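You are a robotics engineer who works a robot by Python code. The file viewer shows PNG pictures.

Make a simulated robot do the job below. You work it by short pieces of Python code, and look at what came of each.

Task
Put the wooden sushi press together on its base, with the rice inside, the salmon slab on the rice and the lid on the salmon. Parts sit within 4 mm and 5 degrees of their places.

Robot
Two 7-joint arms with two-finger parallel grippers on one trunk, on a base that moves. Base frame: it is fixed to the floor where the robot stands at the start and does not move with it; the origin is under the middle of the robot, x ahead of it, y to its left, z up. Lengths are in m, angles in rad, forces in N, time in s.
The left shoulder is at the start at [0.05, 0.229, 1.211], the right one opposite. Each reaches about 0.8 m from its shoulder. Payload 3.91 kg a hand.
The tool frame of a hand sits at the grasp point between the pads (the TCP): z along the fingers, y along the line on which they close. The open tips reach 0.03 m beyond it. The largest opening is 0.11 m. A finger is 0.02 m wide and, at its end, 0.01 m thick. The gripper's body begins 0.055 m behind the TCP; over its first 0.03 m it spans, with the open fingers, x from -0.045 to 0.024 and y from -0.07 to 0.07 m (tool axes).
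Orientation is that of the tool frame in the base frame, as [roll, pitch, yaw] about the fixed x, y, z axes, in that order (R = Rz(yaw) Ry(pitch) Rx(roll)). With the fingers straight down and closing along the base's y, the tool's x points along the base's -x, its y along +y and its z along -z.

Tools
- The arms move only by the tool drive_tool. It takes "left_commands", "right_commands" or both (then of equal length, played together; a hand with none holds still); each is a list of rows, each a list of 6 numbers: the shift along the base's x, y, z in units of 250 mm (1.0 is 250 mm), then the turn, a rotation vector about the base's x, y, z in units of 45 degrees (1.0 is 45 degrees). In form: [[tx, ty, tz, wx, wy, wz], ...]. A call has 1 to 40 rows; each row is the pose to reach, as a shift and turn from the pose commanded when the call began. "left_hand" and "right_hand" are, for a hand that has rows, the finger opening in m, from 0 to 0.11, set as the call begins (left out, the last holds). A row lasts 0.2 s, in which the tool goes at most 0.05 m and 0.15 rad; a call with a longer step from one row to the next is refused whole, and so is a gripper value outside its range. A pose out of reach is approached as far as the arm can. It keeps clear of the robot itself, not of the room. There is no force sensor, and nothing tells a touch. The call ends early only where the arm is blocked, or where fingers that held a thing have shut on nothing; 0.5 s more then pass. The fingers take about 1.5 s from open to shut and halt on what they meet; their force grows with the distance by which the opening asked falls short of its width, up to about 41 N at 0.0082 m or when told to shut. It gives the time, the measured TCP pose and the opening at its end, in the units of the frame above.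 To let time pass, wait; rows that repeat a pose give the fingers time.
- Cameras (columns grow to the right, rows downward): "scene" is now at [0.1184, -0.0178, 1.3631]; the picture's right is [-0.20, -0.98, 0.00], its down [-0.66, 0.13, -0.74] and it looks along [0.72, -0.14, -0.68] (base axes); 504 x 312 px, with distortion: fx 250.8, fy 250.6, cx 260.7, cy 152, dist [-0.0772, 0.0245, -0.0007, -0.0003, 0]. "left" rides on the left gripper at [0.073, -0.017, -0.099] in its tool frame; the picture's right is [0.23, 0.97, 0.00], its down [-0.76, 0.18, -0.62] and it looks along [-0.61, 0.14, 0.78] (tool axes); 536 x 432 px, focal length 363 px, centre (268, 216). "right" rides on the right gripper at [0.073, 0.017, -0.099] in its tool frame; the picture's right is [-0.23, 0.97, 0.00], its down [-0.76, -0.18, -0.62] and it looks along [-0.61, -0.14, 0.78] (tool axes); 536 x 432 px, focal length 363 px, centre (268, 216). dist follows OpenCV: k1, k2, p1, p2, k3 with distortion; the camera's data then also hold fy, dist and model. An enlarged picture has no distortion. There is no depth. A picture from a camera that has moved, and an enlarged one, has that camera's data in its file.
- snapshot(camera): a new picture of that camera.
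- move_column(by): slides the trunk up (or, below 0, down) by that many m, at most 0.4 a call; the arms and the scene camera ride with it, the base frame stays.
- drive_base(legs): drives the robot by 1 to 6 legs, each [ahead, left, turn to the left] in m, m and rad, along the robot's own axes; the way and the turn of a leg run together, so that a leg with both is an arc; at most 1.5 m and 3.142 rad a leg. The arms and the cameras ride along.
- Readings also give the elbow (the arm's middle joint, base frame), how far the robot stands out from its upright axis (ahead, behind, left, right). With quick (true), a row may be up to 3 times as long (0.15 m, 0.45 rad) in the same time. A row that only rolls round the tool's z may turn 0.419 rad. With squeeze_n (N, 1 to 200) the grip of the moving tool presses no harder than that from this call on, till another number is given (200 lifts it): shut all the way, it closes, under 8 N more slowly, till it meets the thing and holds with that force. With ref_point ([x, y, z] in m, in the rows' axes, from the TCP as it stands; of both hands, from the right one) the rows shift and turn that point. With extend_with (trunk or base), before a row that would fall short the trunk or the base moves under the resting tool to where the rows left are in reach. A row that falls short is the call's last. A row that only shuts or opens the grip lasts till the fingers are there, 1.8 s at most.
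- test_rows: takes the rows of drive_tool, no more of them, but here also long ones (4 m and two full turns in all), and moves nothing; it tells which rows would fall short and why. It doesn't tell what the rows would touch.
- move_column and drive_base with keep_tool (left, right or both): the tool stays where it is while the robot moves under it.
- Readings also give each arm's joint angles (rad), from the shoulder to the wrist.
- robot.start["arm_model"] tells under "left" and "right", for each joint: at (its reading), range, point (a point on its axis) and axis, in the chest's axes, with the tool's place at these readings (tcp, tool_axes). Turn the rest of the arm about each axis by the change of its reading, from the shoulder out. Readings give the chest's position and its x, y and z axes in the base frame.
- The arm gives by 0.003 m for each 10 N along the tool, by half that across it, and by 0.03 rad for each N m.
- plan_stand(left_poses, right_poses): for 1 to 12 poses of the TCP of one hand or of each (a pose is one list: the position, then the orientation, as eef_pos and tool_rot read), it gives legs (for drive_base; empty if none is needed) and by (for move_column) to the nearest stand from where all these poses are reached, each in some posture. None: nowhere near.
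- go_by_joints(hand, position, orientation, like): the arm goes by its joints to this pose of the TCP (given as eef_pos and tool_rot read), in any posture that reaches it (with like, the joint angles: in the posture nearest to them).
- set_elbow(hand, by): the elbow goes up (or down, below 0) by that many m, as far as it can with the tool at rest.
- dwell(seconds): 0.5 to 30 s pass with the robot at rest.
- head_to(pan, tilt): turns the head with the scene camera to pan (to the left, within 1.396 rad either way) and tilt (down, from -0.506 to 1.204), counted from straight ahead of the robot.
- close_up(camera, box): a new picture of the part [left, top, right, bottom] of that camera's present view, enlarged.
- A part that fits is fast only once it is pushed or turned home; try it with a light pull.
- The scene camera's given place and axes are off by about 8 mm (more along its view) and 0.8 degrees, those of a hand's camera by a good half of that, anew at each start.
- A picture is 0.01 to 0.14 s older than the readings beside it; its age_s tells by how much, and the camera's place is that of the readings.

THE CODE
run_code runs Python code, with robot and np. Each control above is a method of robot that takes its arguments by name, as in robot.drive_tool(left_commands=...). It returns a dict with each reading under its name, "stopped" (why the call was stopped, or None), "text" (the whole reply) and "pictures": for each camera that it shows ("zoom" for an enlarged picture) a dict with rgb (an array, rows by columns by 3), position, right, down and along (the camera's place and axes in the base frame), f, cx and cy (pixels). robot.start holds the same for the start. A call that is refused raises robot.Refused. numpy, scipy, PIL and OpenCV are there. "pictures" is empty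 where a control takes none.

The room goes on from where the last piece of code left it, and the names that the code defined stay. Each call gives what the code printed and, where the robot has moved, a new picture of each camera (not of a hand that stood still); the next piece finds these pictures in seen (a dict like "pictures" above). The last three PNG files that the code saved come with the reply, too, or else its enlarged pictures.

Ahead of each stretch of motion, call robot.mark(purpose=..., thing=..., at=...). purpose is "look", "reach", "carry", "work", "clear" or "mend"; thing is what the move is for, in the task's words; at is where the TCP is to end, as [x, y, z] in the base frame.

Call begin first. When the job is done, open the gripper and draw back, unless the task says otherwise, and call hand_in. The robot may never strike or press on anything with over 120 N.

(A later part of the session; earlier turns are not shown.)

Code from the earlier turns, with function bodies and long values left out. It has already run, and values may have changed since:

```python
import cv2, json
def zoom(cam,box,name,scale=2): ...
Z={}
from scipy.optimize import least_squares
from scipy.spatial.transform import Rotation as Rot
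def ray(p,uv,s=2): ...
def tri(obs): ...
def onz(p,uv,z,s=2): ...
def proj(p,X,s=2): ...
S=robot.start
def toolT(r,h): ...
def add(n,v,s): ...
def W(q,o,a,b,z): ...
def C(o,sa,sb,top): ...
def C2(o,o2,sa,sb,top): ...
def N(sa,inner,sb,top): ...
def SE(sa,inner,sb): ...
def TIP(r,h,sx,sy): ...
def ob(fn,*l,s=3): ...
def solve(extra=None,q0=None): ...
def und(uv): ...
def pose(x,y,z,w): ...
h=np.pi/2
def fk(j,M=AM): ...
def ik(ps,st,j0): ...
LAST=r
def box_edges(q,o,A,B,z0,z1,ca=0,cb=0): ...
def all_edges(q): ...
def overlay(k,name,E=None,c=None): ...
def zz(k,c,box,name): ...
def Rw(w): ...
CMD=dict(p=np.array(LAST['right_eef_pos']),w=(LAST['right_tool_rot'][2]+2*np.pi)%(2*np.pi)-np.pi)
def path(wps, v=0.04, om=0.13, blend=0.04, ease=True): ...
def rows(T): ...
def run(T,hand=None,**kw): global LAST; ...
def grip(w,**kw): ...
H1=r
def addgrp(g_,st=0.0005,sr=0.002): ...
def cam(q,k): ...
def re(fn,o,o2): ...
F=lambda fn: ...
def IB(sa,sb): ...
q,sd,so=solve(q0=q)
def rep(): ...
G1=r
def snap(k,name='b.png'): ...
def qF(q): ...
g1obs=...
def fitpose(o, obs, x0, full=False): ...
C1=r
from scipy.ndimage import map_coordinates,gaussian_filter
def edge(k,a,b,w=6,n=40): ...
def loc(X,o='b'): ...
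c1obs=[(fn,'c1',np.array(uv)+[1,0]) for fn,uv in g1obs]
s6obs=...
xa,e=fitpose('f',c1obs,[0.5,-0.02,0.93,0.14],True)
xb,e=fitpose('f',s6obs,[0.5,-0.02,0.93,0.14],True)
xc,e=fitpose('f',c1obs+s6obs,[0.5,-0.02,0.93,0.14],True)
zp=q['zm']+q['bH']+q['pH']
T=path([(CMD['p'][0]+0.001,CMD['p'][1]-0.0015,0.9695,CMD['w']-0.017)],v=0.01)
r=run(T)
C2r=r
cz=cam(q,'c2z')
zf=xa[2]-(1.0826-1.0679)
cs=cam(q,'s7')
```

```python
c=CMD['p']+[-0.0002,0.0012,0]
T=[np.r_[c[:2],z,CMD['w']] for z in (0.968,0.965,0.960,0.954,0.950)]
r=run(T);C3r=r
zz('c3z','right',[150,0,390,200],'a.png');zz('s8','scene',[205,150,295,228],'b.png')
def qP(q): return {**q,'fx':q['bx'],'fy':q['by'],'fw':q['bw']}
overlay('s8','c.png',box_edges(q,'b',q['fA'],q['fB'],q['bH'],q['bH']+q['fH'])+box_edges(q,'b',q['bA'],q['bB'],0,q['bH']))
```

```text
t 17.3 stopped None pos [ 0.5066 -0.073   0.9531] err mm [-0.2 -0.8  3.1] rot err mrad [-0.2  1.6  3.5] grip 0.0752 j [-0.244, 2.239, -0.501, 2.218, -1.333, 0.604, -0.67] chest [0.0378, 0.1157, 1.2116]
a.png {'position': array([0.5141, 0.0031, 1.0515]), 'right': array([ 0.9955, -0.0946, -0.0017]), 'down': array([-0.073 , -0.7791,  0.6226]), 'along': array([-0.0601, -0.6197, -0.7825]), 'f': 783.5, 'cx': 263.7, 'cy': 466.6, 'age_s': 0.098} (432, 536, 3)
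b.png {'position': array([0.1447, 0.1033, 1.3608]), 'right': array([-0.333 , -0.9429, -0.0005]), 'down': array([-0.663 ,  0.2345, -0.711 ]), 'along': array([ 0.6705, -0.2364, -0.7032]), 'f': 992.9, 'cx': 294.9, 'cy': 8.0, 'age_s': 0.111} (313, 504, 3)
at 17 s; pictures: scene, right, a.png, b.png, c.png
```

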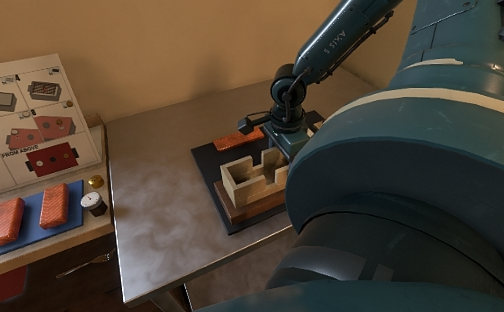

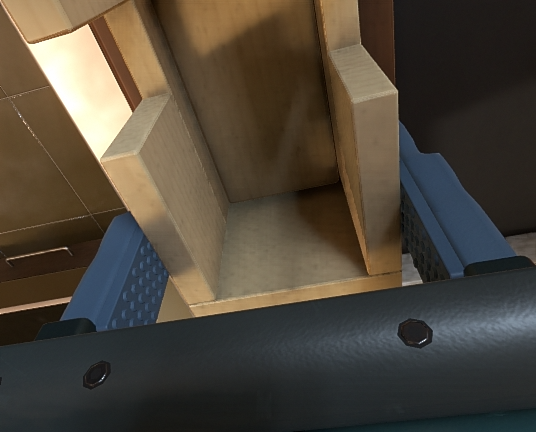

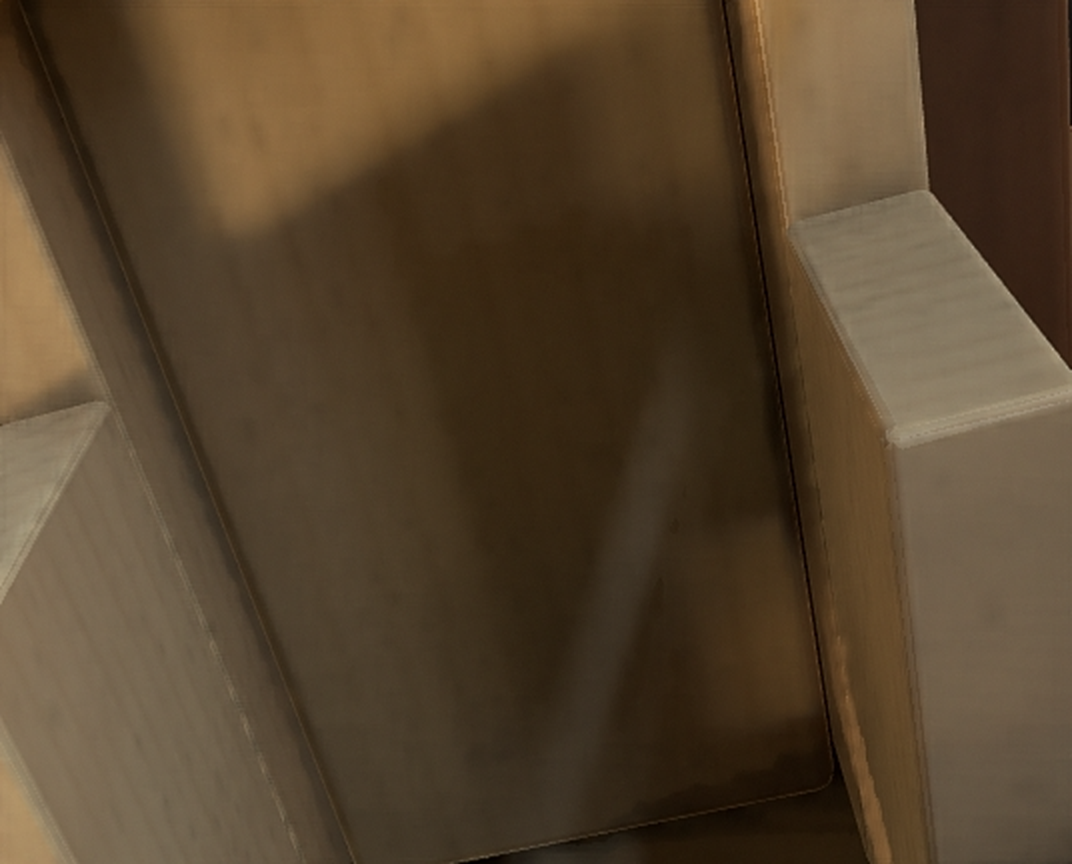

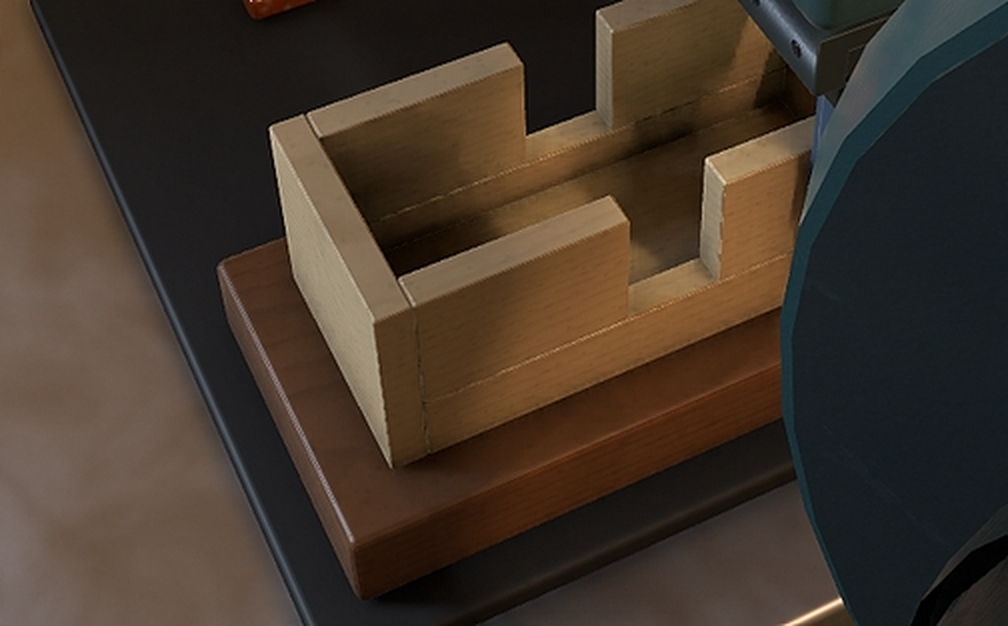

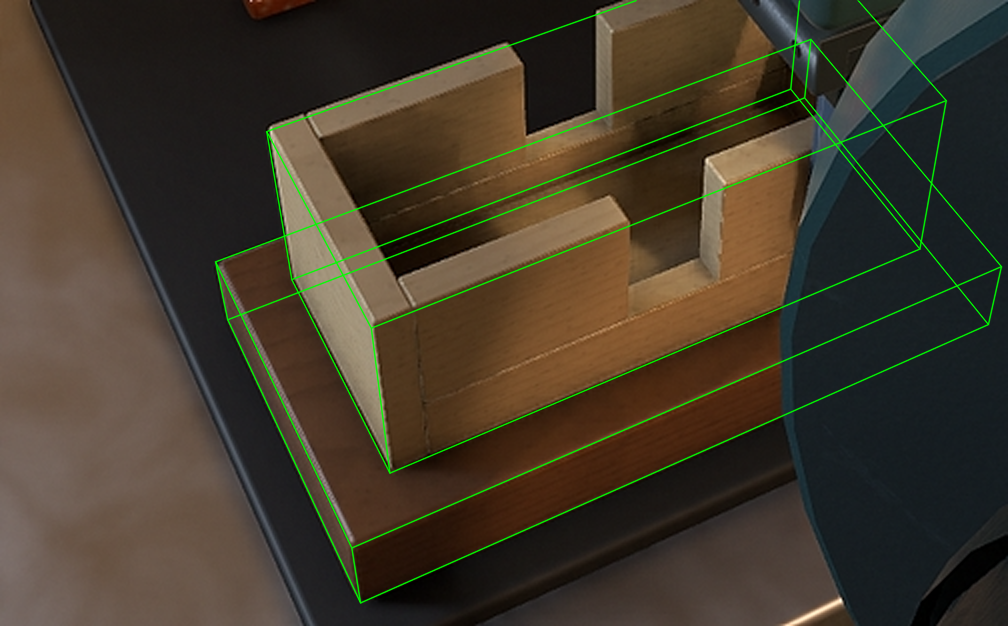

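```python
c=CMD['p'].copy()
robot.mark(purpose='clear',thing='sushi press frame',at=[float(c[0]),float(c[1]),1.015])
r=run([np.r_[c[:2],0.9525,CMD['w']]]*3,hand=0.092)
assert r['right_grip_width']>0.086
gr=W(q,'r',0,0,0.043);wR=q['rw']-np.pi
T=path([(c[0],c[1],1.025,CMD['w']),(gr[0],gr[1],1.015,wR),(gr[0],gr[1],0.965,wR)],v=0.035,om=0.14,blend=0.022)
tr=robot.test_rows(right_commands=rows(T));print(len(T),tr['text'])
assert 'every row' in tr['text']
robot.mark(purpose='reach',thing='rice',at=gr.tolist())
r=run(T);H2=r
snap('h2');overlay('h2','c.png',all_edges(q)[12:60])
```

```text
t 18.2 stopped None pos [ 0.5079 -0.0721  0.9514] err mm [ 1.1  0.1 -1.1] rot err mrad [-0.5  3.6 -5.5] grip 0.0923 j [-0.246, 2.243, -0.503, 2.222, -1.337, 0.599, -0.656] chest [0.0371, 0.1153, 1.2121]
15 every row is in reach
t 21.6 stopped None pos [ 0.6246 -0.1991  0.9653] err mm [0.1 0.9 0.3] rot err mrad [-1.6 -0.2  1.5] grip 0.0923 j [-0.272, 2.155, -0.637, 1.632, -0.787, 0.761, 0.051] chest [0.0369, 0.1154, 1.2121]
at 22 s; pictures: scene, right, b.png, c.png
```

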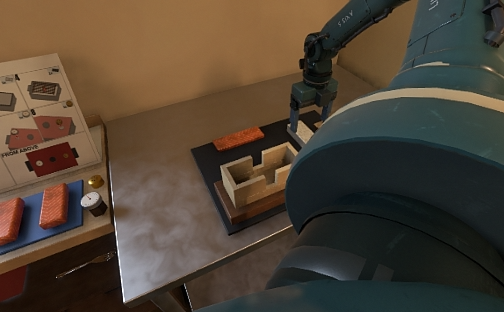

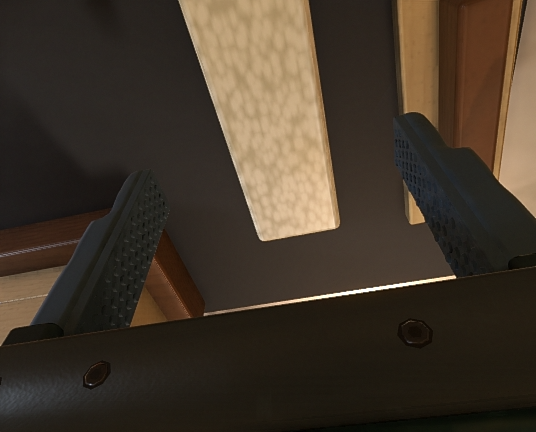

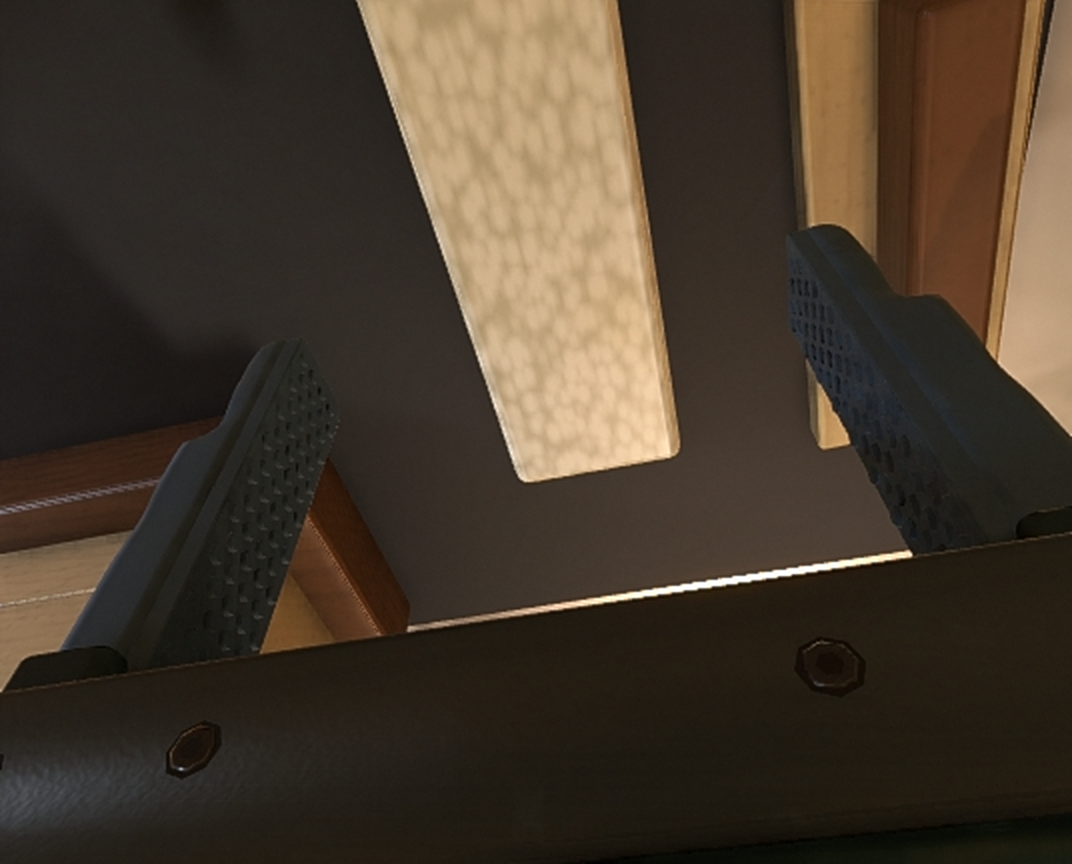

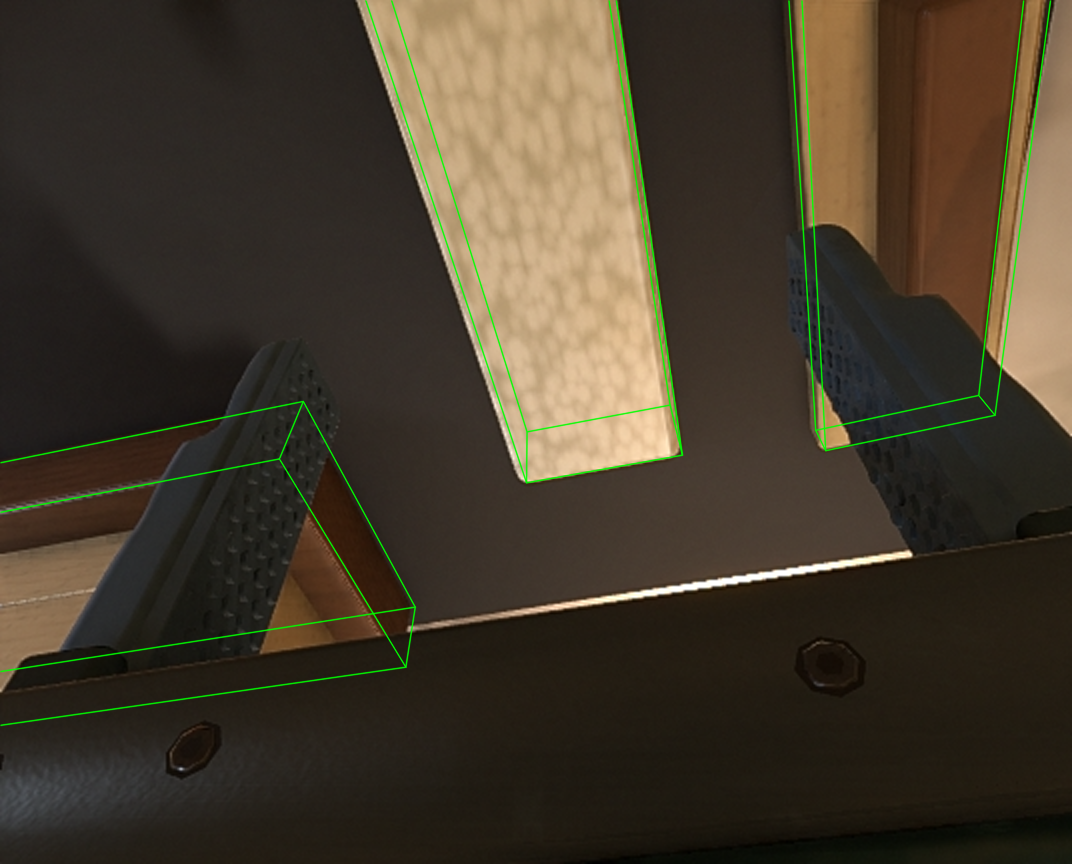

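```python
gr=W(q,'r',0,0.0008,0.0432)
T=path([(gr[0],gr[1],gr[2],wR)],v=0.018)
r=run(T,hand=0.068)
snap('h3')
def meas(k,o,segs,z,w=14):
    c=cam(q,k);out=[]
    for a,b in segs:
        u=proj(c,np.array([W(q,o,*a,z),W(q,o,*b,z)]));e=edge(k,u[0],u[1],w=w)
        out.append(np.array([loc(onz(c,p_,q['zm']+z),o) for p_ in e]));print(u.round(0).tolist(),out[-1].round(1).tolist())
    return out
segs=[((-0.0735,-0.02),(-0.0735,0.02)),((-0.065,0.025),(0.03,0.025)),((-0.065,-0.024),(0.03,-0.024))]
m=meas('h3','r',segs,q['rH']-0.0005)
if abs(m[0][:,0].mean()+73.3)<2:
    r=grip(0.0,squeeze_n=16);G2=r
    snap('g2');m=meas('g2','r',segs,q['rH']-0.0005,8)
    overlay('g2','c.png',all_edges(q)[12:60])
zz('s9','scene',[260,95,350,160],'a.png')
```

```text
t 22.9 stopped None pos [ 0.6238 -0.1985  0.9147] err mm [-0.5  0.7  0.4] rot err mrad [-3.6 -0.5  1.5] grip 0.0682 j [-0.433, 2.075, -0.553, 1.59, -0.827, 0.674, 0.077] chest [0.0374, 0.1155, 1.211]
[[701.0, 600.0], [541.0, 624.0]] [[-69.1, -20.0], [-69.1, 19.4]]
[[514.0, 606.0], [373.0, 253.0]] [[-65.1, 25.2], [29.9, 25.4]]
[[715.0, 575.0], [670.0, 186.0]] [[-65.0, -23.8], [30.0, -23.6]]
a.png {'position': array([0.1458, 0.1036, 1.3586]), 'right': array([-0.3328, -0.943 ,  0.    ]), 'down': array([-0.6638,  0.2342, -0.7103]), 'along': array([ 0.6698, -0.2364, -0.7039]), 'f': 1189.7, 'cx': 38.9, 'cy': 274.0, 'age_s': 0.114} (313, 504, 3)
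at 23 s; pictures: scene, right, b.png, a.png
```

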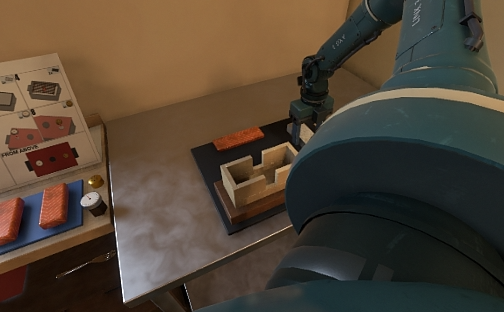

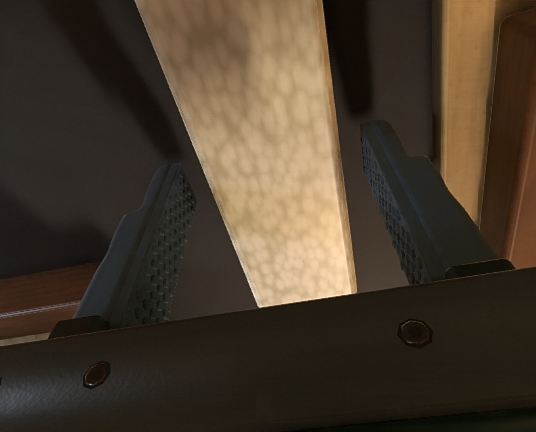

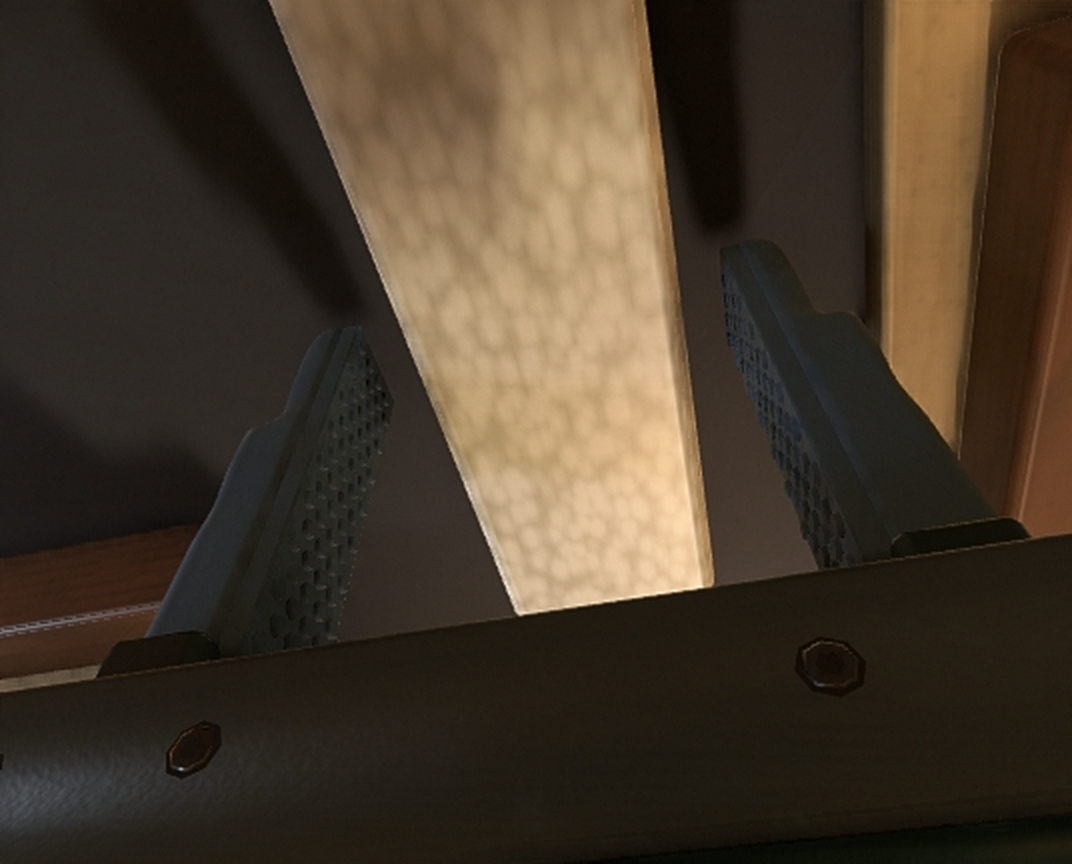

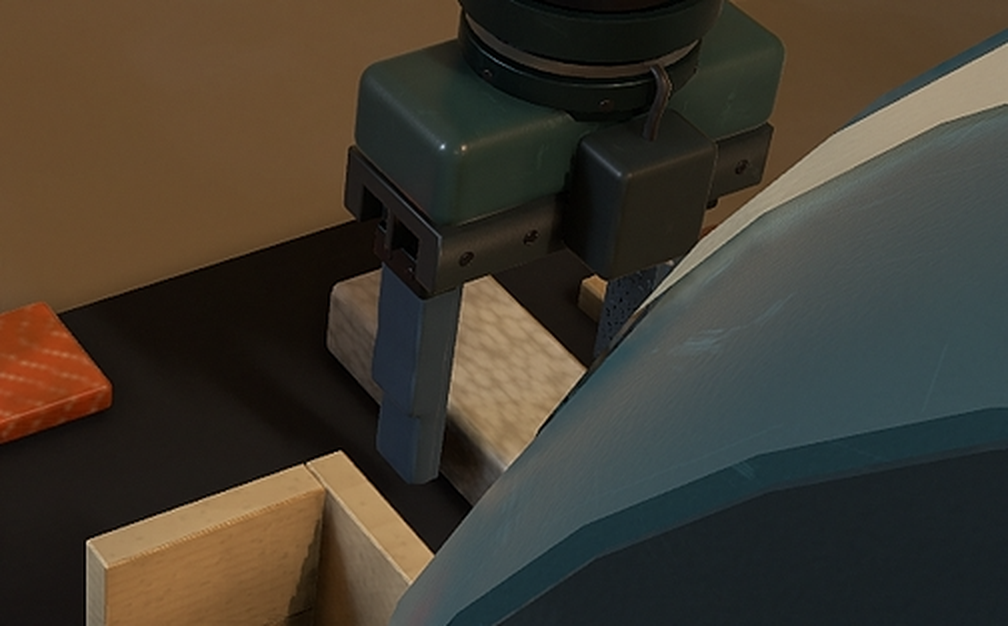

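```python
def rect(k,o,z,ar,br,res=0.00025):
    c=cam(q,k);a=np.arange(*ar,res);b=np.arange(*br,res);A,B=np.meshgrid(a,b)
    X=W(q,o,A.ravel(),B.ravel(),np.full(A.size,z)).T
    u=proj(c,X,1)-0.5
    return cv2.remap(Z[k]['rgb'],u[:,0].reshape(A.shape).astype('f4'),u[:,1].reshape(A.shape).astype('f4'),cv2.INTER_CUBIC)
def hp(im):
    g_=im.astype('f4').mean(2);return gaussian_filter(g_,1.5)-gaussian_filter(g_,10)
for z in(0.023,0.025,0.027):
    a_,b_=[hp(rect(k,'r',z,(-0.04,0.04),(-0.018,0.018))) for k in('h2','h3')]
    print(z,np.array(cv2.phaseCorrelate(a_,b_,cv2.createHanningWindow(a_.shape[::-1],cv2.CV_32F))[0])*0.25)
for k,uv in(('s9',(329,286)),('s4',(772,119)),('s5',(813,120))): print(k,loc(onz(cam(q,k),uv,q['zm']+q['rH']),'r'))
m=meas('h2','r',segs,q['rH']-0.0005,6)
print(loc(LAST['right_eef_pos'],'r'))
```

```text
0.023 [1.452  0.0074]
0.025 [ 1.8801 -0.0332]
0.027 [ 2.2302 -0.0856]
s9 [71.1267 25.7833]
s4 [72.1455 25.482 ]
s5 [72.381  24.7031]
[[669.0, 457.0], [539.0, 480.0]] [[-73.9, -20.0], [-73.9, 20.0]]
[[516.0, 462.0], [410.0, 146.0]] [[-65.2, 25.9], [29.9, 25.8]]
[[680.0, 433.0], [630.0, 91.0]] [[-65.0, -23.8], [30.0, -24.0]]
[-0.4349  1.5954]
at 23 s; pictures: none, as the robot has not moved
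```

```python
r=grip(0.0,squeeze_n=16);G2=r
assert 0.044<r['right_grip_width']<0.054
snap('g2','a.png')
c=CMD['p'].copy();wP=q['bw']-h-0.003
d=W(q,'b',0.0008,-0.001,0);zR=0.9142+0.0297+q['pH']
robot.mark(purpose='carry',thing='rice',at=[float(d[0]),float(d[1]),float(zR)])
T=path([(c[0],c[1],0.975,wR),(c[0]-0.02,c[1]+0.03,1.035,wR+0.3),(d[0],d[1],1.035,wP),(d[0],d[1],1.018,wP)],v=0.03,om=0.13,blend=0.03)
print(T.round(3))
tr=robot.test_rows(right_commands=rows(T));print(len(T),tr['text'])
assert 'every row' in tr['text']
r=run(T);C4=r
snap('c4');zz('s10','scene',[205,125,300,215],'c.png')
```

```text
t 24.4 stopped None pos [ 0.6239 -0.1985  0.9149] err mm [-0.4  0.7  0.6] rot err mrad [-3.6 -0.5  1.5] grip 0.0482 j [-0.435, 2.075, -0.552, 1.592, -0.829, 0.672, 0.079] chest [0.0374, 0.1155, 1.2111]
[[ 0.624 -0.199  0.929 -2.995]
 [ 0.624 -0.199  0.957 -2.989]
 [ 0.62  -0.193  0.985 -2.931]
 [ 0.613 -0.181  1.01  -2.818]
 [ 0.604 -0.168  1.027 -2.693]
 [ 0.594 -0.154  1.034 -2.568]
 [ 0.584 -0.14   1.035 -2.444]
 [ 0.573 -0.126  1.035 -2.319]
 [ 0.563 -0.111  1.035 -2.194]
 [ 0.553 -0.097  1.035 -2.07 ]
 [ 0.542 -0.082  1.035 -1.945]
 [ 0.532 -0.068  1.035 -1.82 ]
 [ 0.522 -0.053  1.035 -1.696]
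 [ 0.511 -0.039  1.035 -1.571]
 [ 0.501 -0.025  1.031 -1.446]
 [ 0.499 -0.022  1.018 -1.427]]
16 every row is in reach
t 28.2 stopped None pos [ 0.5    -0.023   1.0173] err mm [ 0.6 -0.6 -0.7] rot err mrad [-0.8 -1.7 -1.5] grip 0.0482 j [-0.129, 2.309, -0.314, 2.281, -1.173, 0.794, -0.632] chest [0.0376, 0.1161, 1.2114]
c.png {'position': array([0.1457, 0.1034, 1.3603]), 'right': array([-0.3328, -0.943 , -0.0001]), 'down': array([-0.6637,  0.2343, -0.7103]), 'along': array([ 0.6699, -0.2363, -0.7039]), 'f': 863.7, 'cx': 280.4, 'cy': 93.4, 'age_s': 0.1} (313, 504, 3)
at 28 s; pictures: scene, right, a.png, b.png, c.png
```

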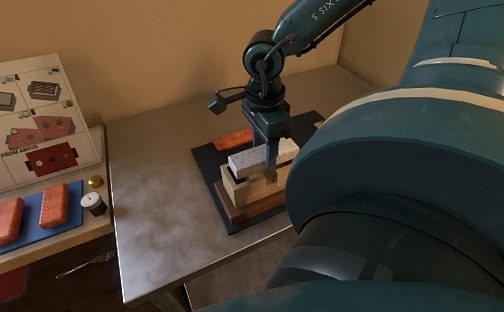

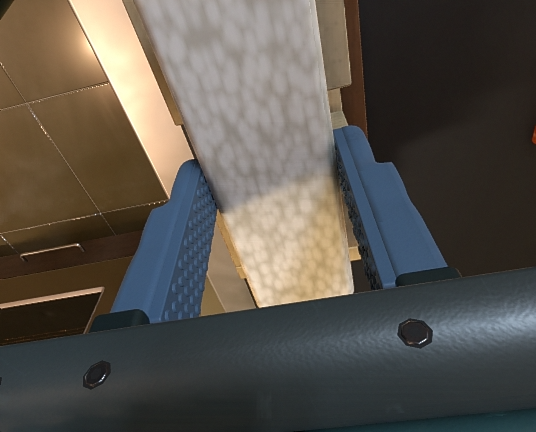

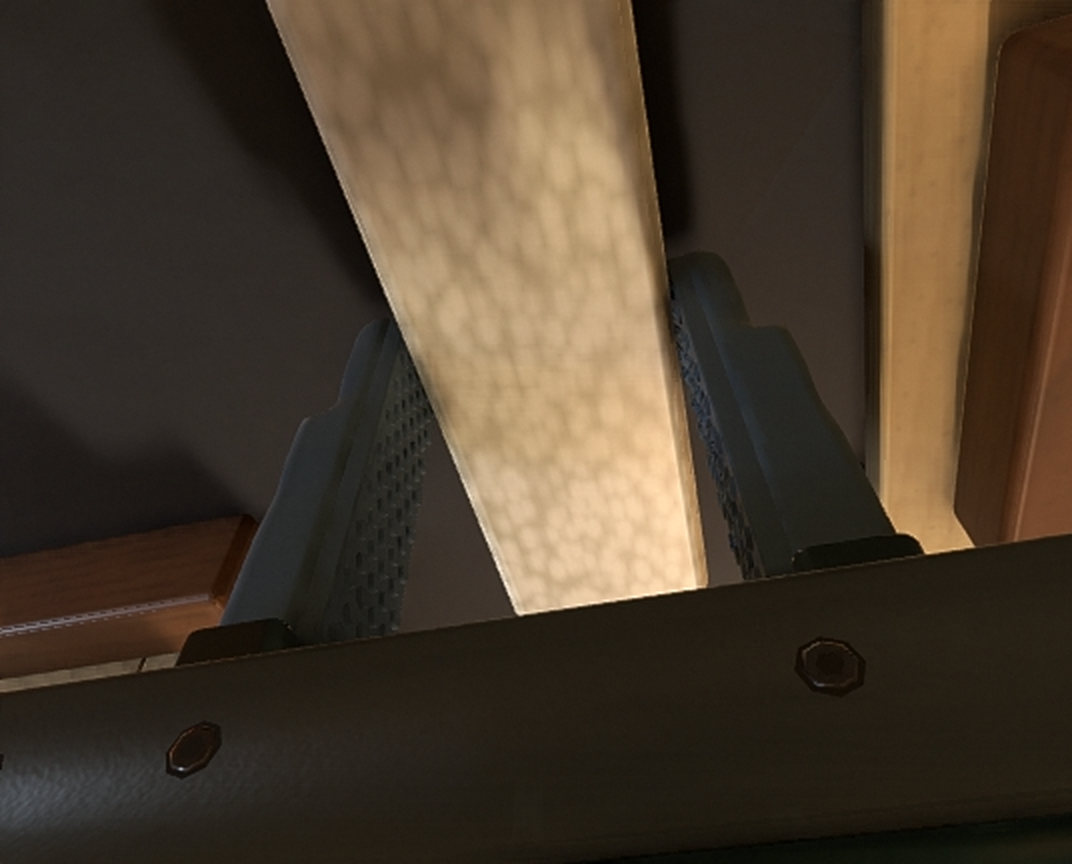

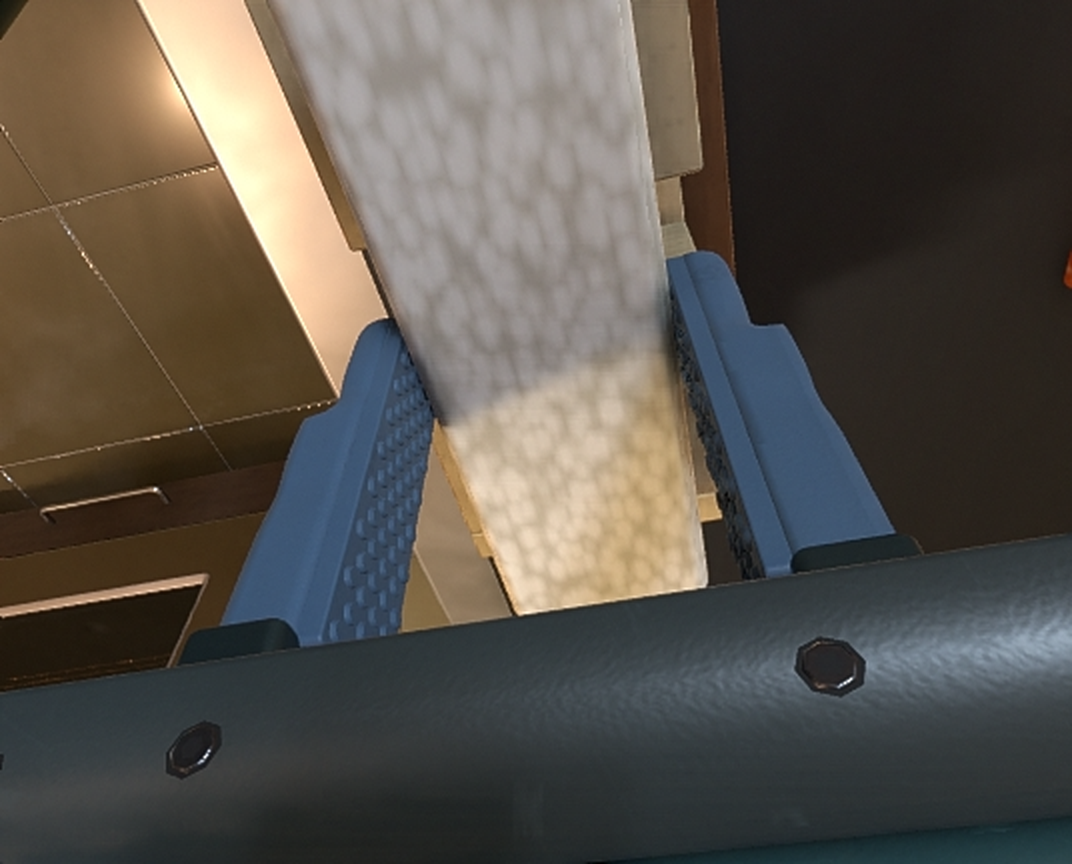

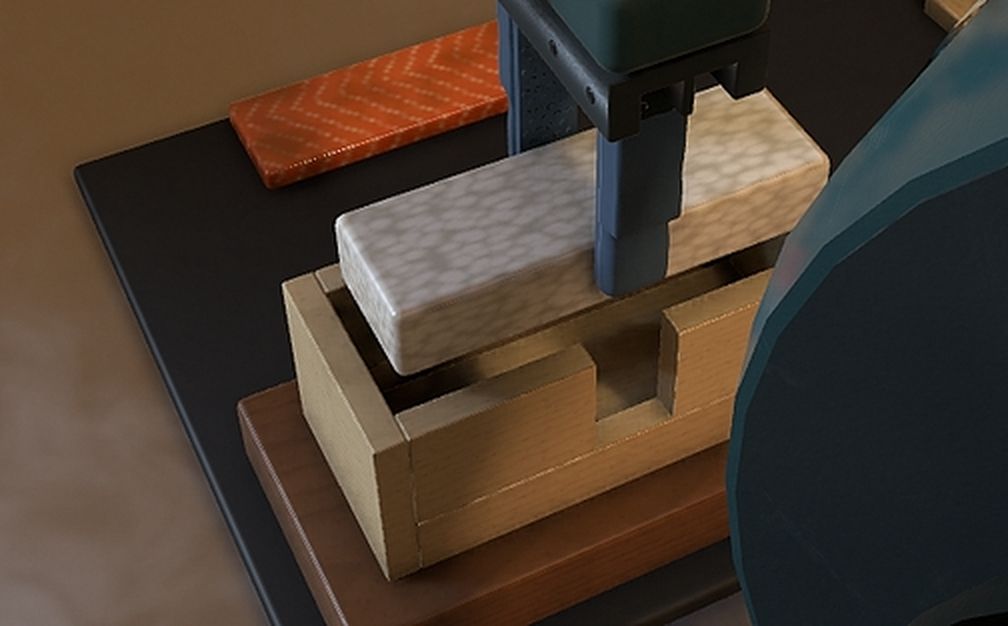

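```python
zft=0.9651;zrb=0.9731;zrt=zrb+0.025
def EL(k,items,w=4):
    c=cam(q,k)
    for n,a,b,z in items:
        a,b=edge(k,a,b,w=w);print(k,n,a.round(1),b.round(1),loc(onz(c,a,z)).round(1),loc(onz(c,b,z)).round(1))
def PL(k,items):
    c=cam(q,k)
    for n,a,z in items: print(k,n,loc(onz(c,a,z)).round(1))
EL('c4',[('fr near out',(243,0),(349,243),zft),('fr far out',(689,0),(702,165),zft),('rice near',(267,0),(392,305),zrt-0.002),('rice near',(496,560),(515,610),zrt-0.002),('rice far',(631,0),(664,245),zrt-0.002),('rice far',(700,525),(707,582),zrt-0.002)])
PL('c4',[('fr nr',(481,558),zft),('fr fr',(722,519),zft),('notch far',(704,172),zft),('notch near',(351,251),zft),('seam',(708,494),zft)])
EL('s10',[('rice far top',(345,212),(575,134),zrt-0.0005),('rice near bot',(412,373),(595,303),zrb+0.0005),('rice near bot',(670,275),(780,233),zrb+0.0005),('rice left bot',(344,283),(393,368),zrb+0.001),('rice right top',(768,92),(826,157),zrt-0.001),('fr left bot',(301,415),(386,576),zft-0.0647),('fr left in top',(317,280),(395,418),zft),('fr near in top',(400,415),(578,343),zft),('fr near bot',(395,580),(725,440),zft-0.0647)])
PL('s10',[('fr flt',(282,284),zft),('fr nlt',(374,453),zft)])
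```

```text
c4 fr near out [243.4  -0.2] [347.6 243.6] [-38.8  62.1] [-38.7  15.3]
c4 fr far out [688.    0.1] [703.2 164.9] [37.4 43.9] [37.4 14.3]
c4 rice near [266.    0.4] [389.9 305.9] [-24.5  63. ] [-24.6  13.9]
c4 rice near [494.2 560.7] [514.5 610.2] [-24.5 -56.7] [-24.5 -76.2]
c4 rice far [630.2   0.1] [663.4 245.1] [24.9 51.3] [24.9 14. ]
c4 rice far [701.4 524.8] [708.8 581.8] [ 24.9 -56.1] [ 24.9 -76.7]
c4 fr nr [-38.7 -88.4]
c4 fr fr [ 33.5 -88.7]
c4 notch far [37.4 12.9]
c4 notch near [-38.6  13.5]
c4 seam [ 30.4 -77.7]
s10 rice far top [345.4 213.1] [575.3 134.8] [26.  65.7] [ 25.6 -11.9]
s10 rice near bot [412.4 374. ] [595.4 304.1] [-21.7  66. ] [-21.7   5.5]
s10 rice near bot [670.3 275.7] [780.6 234.7] [-21.8 -20.6] [-22.2 -60.4]
s10 rice left bot [345.3 282.3] [393.6 367.7] [20.8 70. ] [-17.4  70.1]
s10 rice right top [768.8  91.3] [827.2 155.9] [ 16.2 -77.6] [-18.2 -77.5]
s10 fr left bot [303.3 413.8] [385.7 576.1] [37.2 85.8] [-35.2  85.8]
s10 fr left in top [317.2 279.9] [394.8 418.1] [33.9 75.2] [-27.9  74.9]
s10 fr near in top [399.1 412.7] [578.3 343.7] [-26.7  73. ] [-26.9  14. ]
s10 fr near bot [395.1 580.1] [725.2 440.5] [-37.8  83.8] [-37.8 -36.2]
s10 fr flt [37.3 85.6]
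s10 fr nlt [-36.9  85.2]
at 28 s; pictures: none, as the robot has not moved
```

```python
def tcp_of(k):
    p=Z[k];Rc=np.c_[p['right'],p['down'],p['along']]
    Rt=Rc@MR.T;return p['position']-Rt@MT,Rt
ms=[];rs=[]
for rr in (S,H1,G1,C1,C2r,C3r,H2,G2,C4):
    if 'right' in rr['pictures']:
        p=rr['pictures']['right'];t,R=toolT(rr,'right');ms.append(R.T@(p['position']-t));rs.append(R.T@np.c_[p['right'],p['down'],p['along']])
print(np.array(ms));MT=np.mean(ms,0);MR=Rot.from_matrix(rs).mean().as_matrix()
for k,o in (('h2','r'),('h3','r'),('g2','r'),('c4','b'),('c3z','b'),('c2z','b')):
    t,R=tcp_of(k);print(k,t,loc(t,o),R[:,2])
zz('s11','scene',[218,140,262,190],'a.png');zz('s12','scene',[255,130,305,180],'b.png')
```

```text
[[ 0.0729  0.0181 -0.0978]]
h2 [ 0.6253 -0.1982  0.9658] [1.0837 1.6343] [-0.0026 -0.0016 -1.    ]
h3 [ 0.6264 -0.1976  0.9139] [2.2937 2.0632] [-0.0019 -0.003  -1.    ]
g2 [ 0.6266 -0.1976  0.914 ] [2.4283 2.1195] [-0.0016 -0.0042 -1.    ]
c4 [ 0.4992 -0.0233  1.0189] [ 0.4642 -1.912 ] [ 0.0035 -0.0006 -1.    ]
c3z [ 0.506  -0.0716  0.9538] [  0.1296 -50.6945] [-0.0007 -0.0003 -1.    ]
c2z [ 0.5077 -0.0726  0.9702] [  1.6646 -51.9691] [ 0.0007 -0.0008 -1.    ]
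a.png {'position': array([0.1457, 0.1034, 1.3603]), 'right': array([-0.3328, -0.943 , -0.0001]), 'down': array([-0.6637,  0.2343, -0.7103]), 'along': array([ 0.6699, -0.2363, -0.7039]), 'f': 1561.8, 'cx': 381.2, 'cy': 74.6, 'age_s': 0.1} (313, 504, 3)
b.png {'position': array([0.1457, 0.1034, 1.3603]), 'right': array([-0.3328, -0.943 , -0.0001]), 'down': array([-0.6637,  0.2343, -0.7103]), 'along': array([ 0.6699, -0.2363, -0.7039]), 'f': 1561.8, 'cx': 131.3, 'cy': 137.2, 'age_s': 0.1} (313, 504, 3)
at 28 s; pictures: a.png, b.png
```

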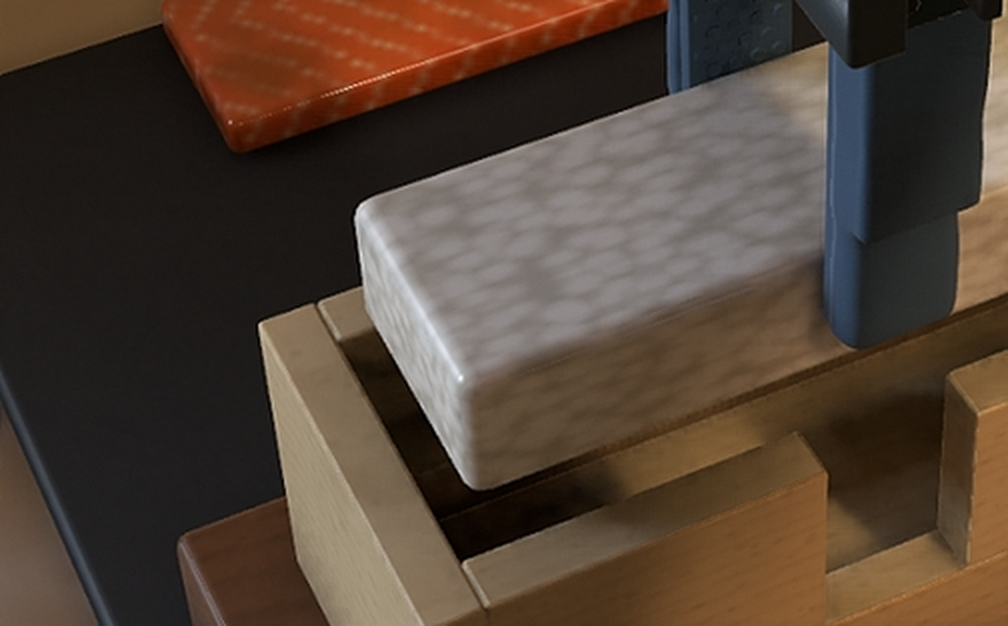

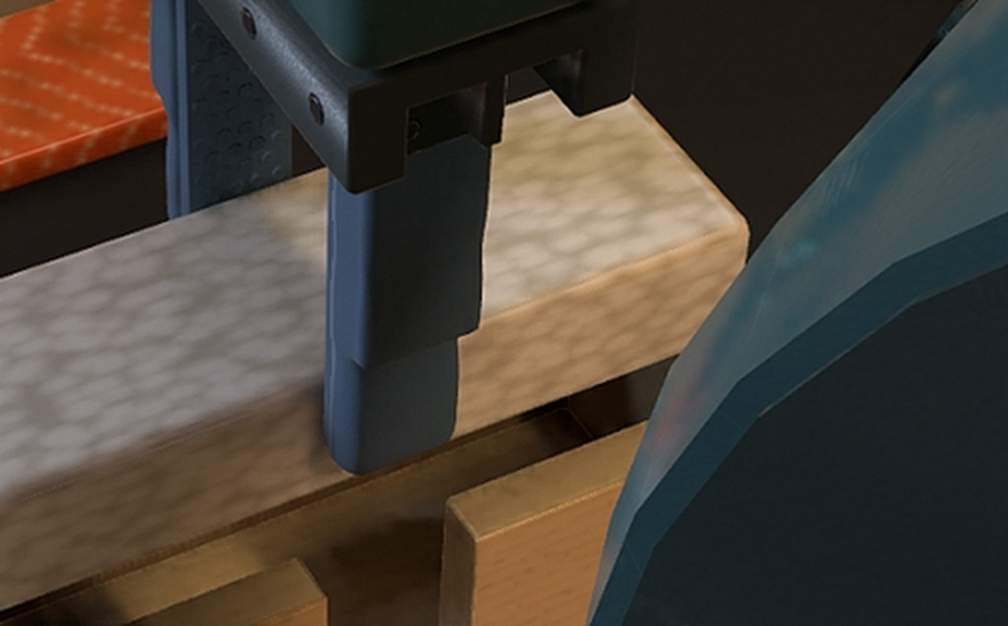

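```python
def slip(k0,k1,box=(215,20,320,280)):
    a,b=[hp(Z[k]['rgb'])[box[1]:box[3],box[0]:box[2]].copy() for k in(k0,k1)]
    out=[]
    for sl in(slice(0,90),slice(-80,None)):
        A,B=a[sl].copy(),b[sl].copy();out.append(cv2.phaseCorrelate(A,B,cv2.createHanningWindow(A.shape[::-1],cv2.CV_32F))[0])
    return np.array(out)
c=CMD['p']+[-0.001,0.0019,0]
r=run([np.r_[c[:2],z,CMD['w']] for z in (1.016,1.012,1.007,1.002)])
snap('c5','a.png');s_=slip('c4','c5');print(s_)
if np.abs(s_).max()<1.0:
    r=run([np.r_[c[:2],z,CMD['w']] for z in (0.995,0.984,0.973,0.964,0.958,0.9555)])
    snap('c6');print(slip('c5','c6'))
zz('s13','scene',[205,125,300,215],'c.png')
```

```text
t 29.3 stopped None pos [ 0.4979 -0.0212  1.0032] err mm [-0.5 -0.7  1.2] rot err mrad [-0.8 -1.7 -1.5] grip 0.0482 j [-0.188, 2.302, -0.305, 2.288, -1.225, 0.749, -0.583] chest [0.0378, 0.1162, 1.2114]
[[-0.0034 -0.0051]
 [ 0.1047 -0.0388]]
t 30.8 stopped None pos [ 0.499  -0.0188  0.9575] err mm [0.6 1.7 2. ] rot err mrad [-0.5 -3.7 -1.5] grip 0.0482 j [-0.4, 2.288, -0.262, 2.26, -1.379, 0.62, -0.457] chest [0.0372, 0.1161, 1.2115]
[[ 0.0919  0.243 ]
 [-0.1464 -0.0074]]
c.png {'position': array([0.1452, 0.1035, 1.3597]), 'right': array([-0.3328, -0.943 , -0.0002]), 'down': array([-0.6633,  0.2343, -0.7107]), 'along': array([ 0.6702, -0.2364, -0.7035]), 'f': 863.7, 'cx': 280.4, 'cy': 93.4, 'age_s': 0.126} (313, 504, 3)
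at 31 s; pictures: scene, right, a.png, b.png, c.png
```

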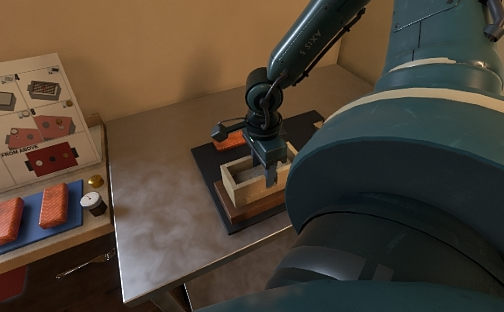

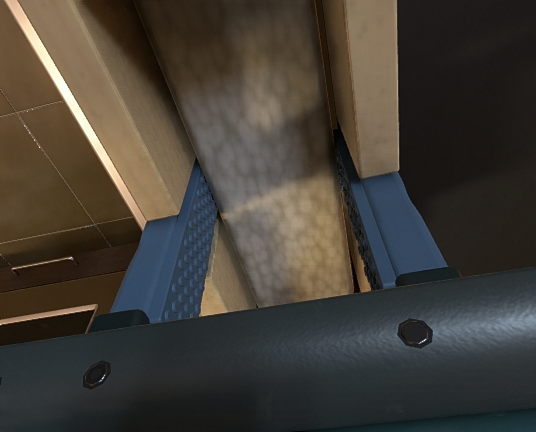

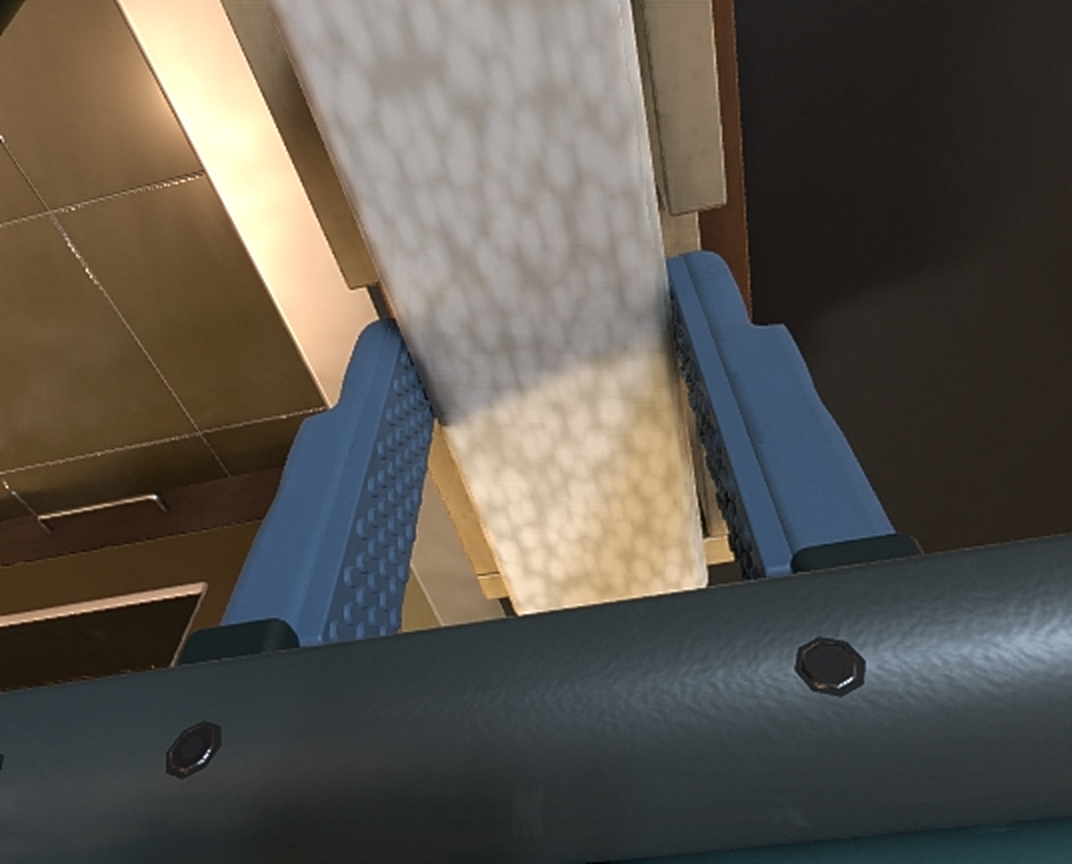

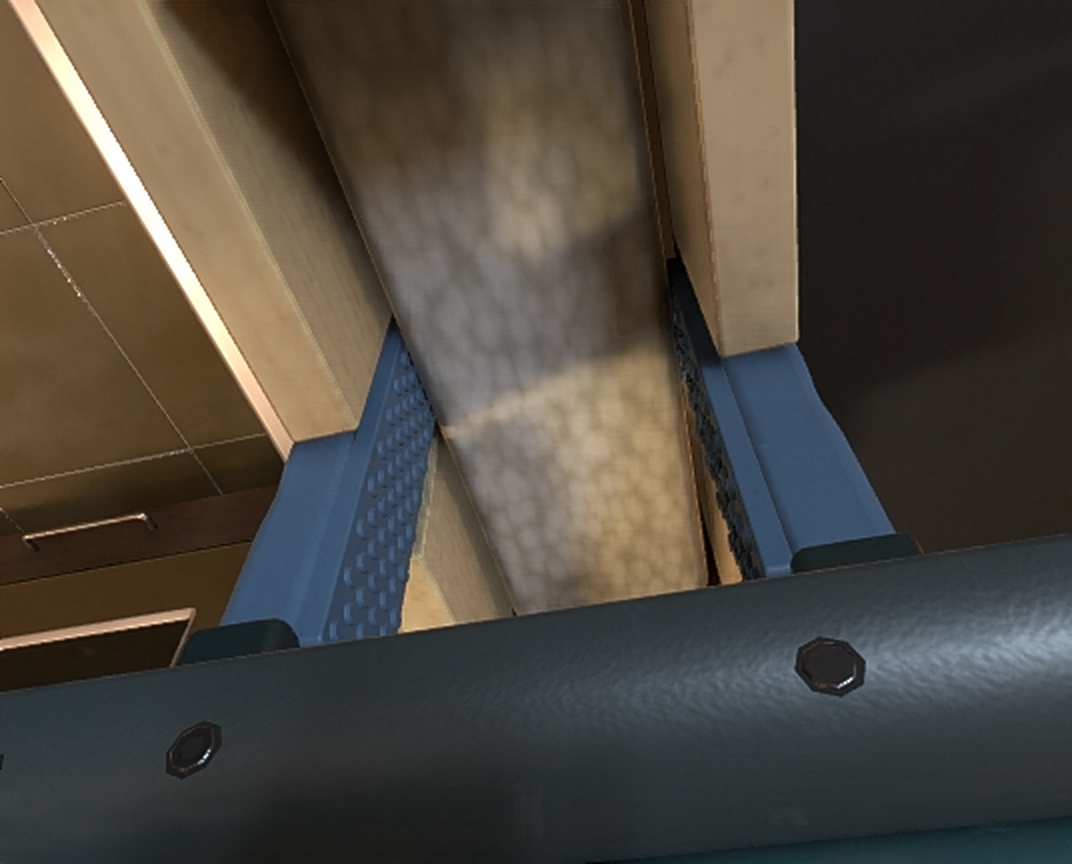

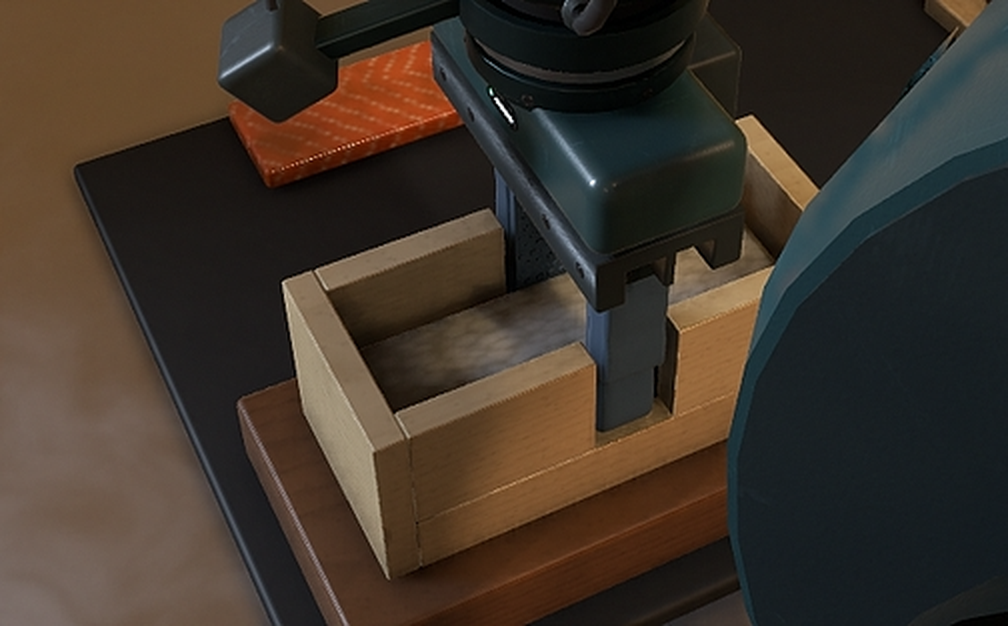

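```python
print(tcp_of('c6')[0])
c=CMD['p']+[0.0002,-0.0015,0]
robot.mark(purpose='clear',thing='rice',at=[float(c[0]),float(c[1]),1.02])
r=run([np.r_[CMD['p'][:2],0.956,CMD['w']]]*2+[np.r_[c[:2],0.956,CMD['w']]],hand=0.068)
assert r['right_grip_width']>0.058
gs=W(q,'s',0,0,0.0312);wS=q['sw']-h
T=path([(c[0],c[1],1.028,CMD['w']),(gs[0],gs[1],1.01,wS),(gs[0],gs[1],0.945,wS)],v=0.03,om=0.14,blend=0.022)
tr=robot.test_rows(right_commands=rows(list(T)+[np.r_[gs,wS]]));print(len(T),tr['text'])
assert 'every row' in tr['text']
robot.mark(purpose='reach',thing='salmon slab',at=gs.tolist())
r=run(T);H4=r
snap('h4');overlay('h4','c.png',all_edges(q)[12:60]);zz('s14','scene',[205,115,300,215],'a.png')
```

```text
[ 0.498  -0.0207  0.9565]
t 32.1 stopped None pos [ 0.4982 -0.021   0.9562] err mm [-0.4  1.   0.2] rot err mrad [-0.5 -3.7 -1.5] grip 0.0685 j [-0.398, 2.288, -0.267, 2.262, -1.384, 0.616, -0.454] chest [0.0376, 0.1162, 1.2114]
12 every row is in reach
t 35.6 stopped None pos [ 0.6976 -0.015   0.9443] err mm [-1.9 -0.7 -0.7] rot err mrad [-0.7 -1.7 -1.5] grip 0.0685 j [-0.958, 2.246, 0.232, 1.384, -0.915, 0.909, -1.117] chest [0.0386, 0.1162, 1.2118]
a.png {'position': array([0.1457, 0.1036, 1.3602]), 'right': array([-0.3328, -0.943 ,  0.    ]), 'down': array([-0.6637,  0.2342, -0.7104]), 'along': array([ 0.6699, -0.2364, -0.7038]), 'f': 777.5, 'cx': 277.6, 'cy': 115.3, 'age_s': 0.11} (313, 504, 3)
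at 36 s; pictures: scene, right, b.png, c.png, a.png
```

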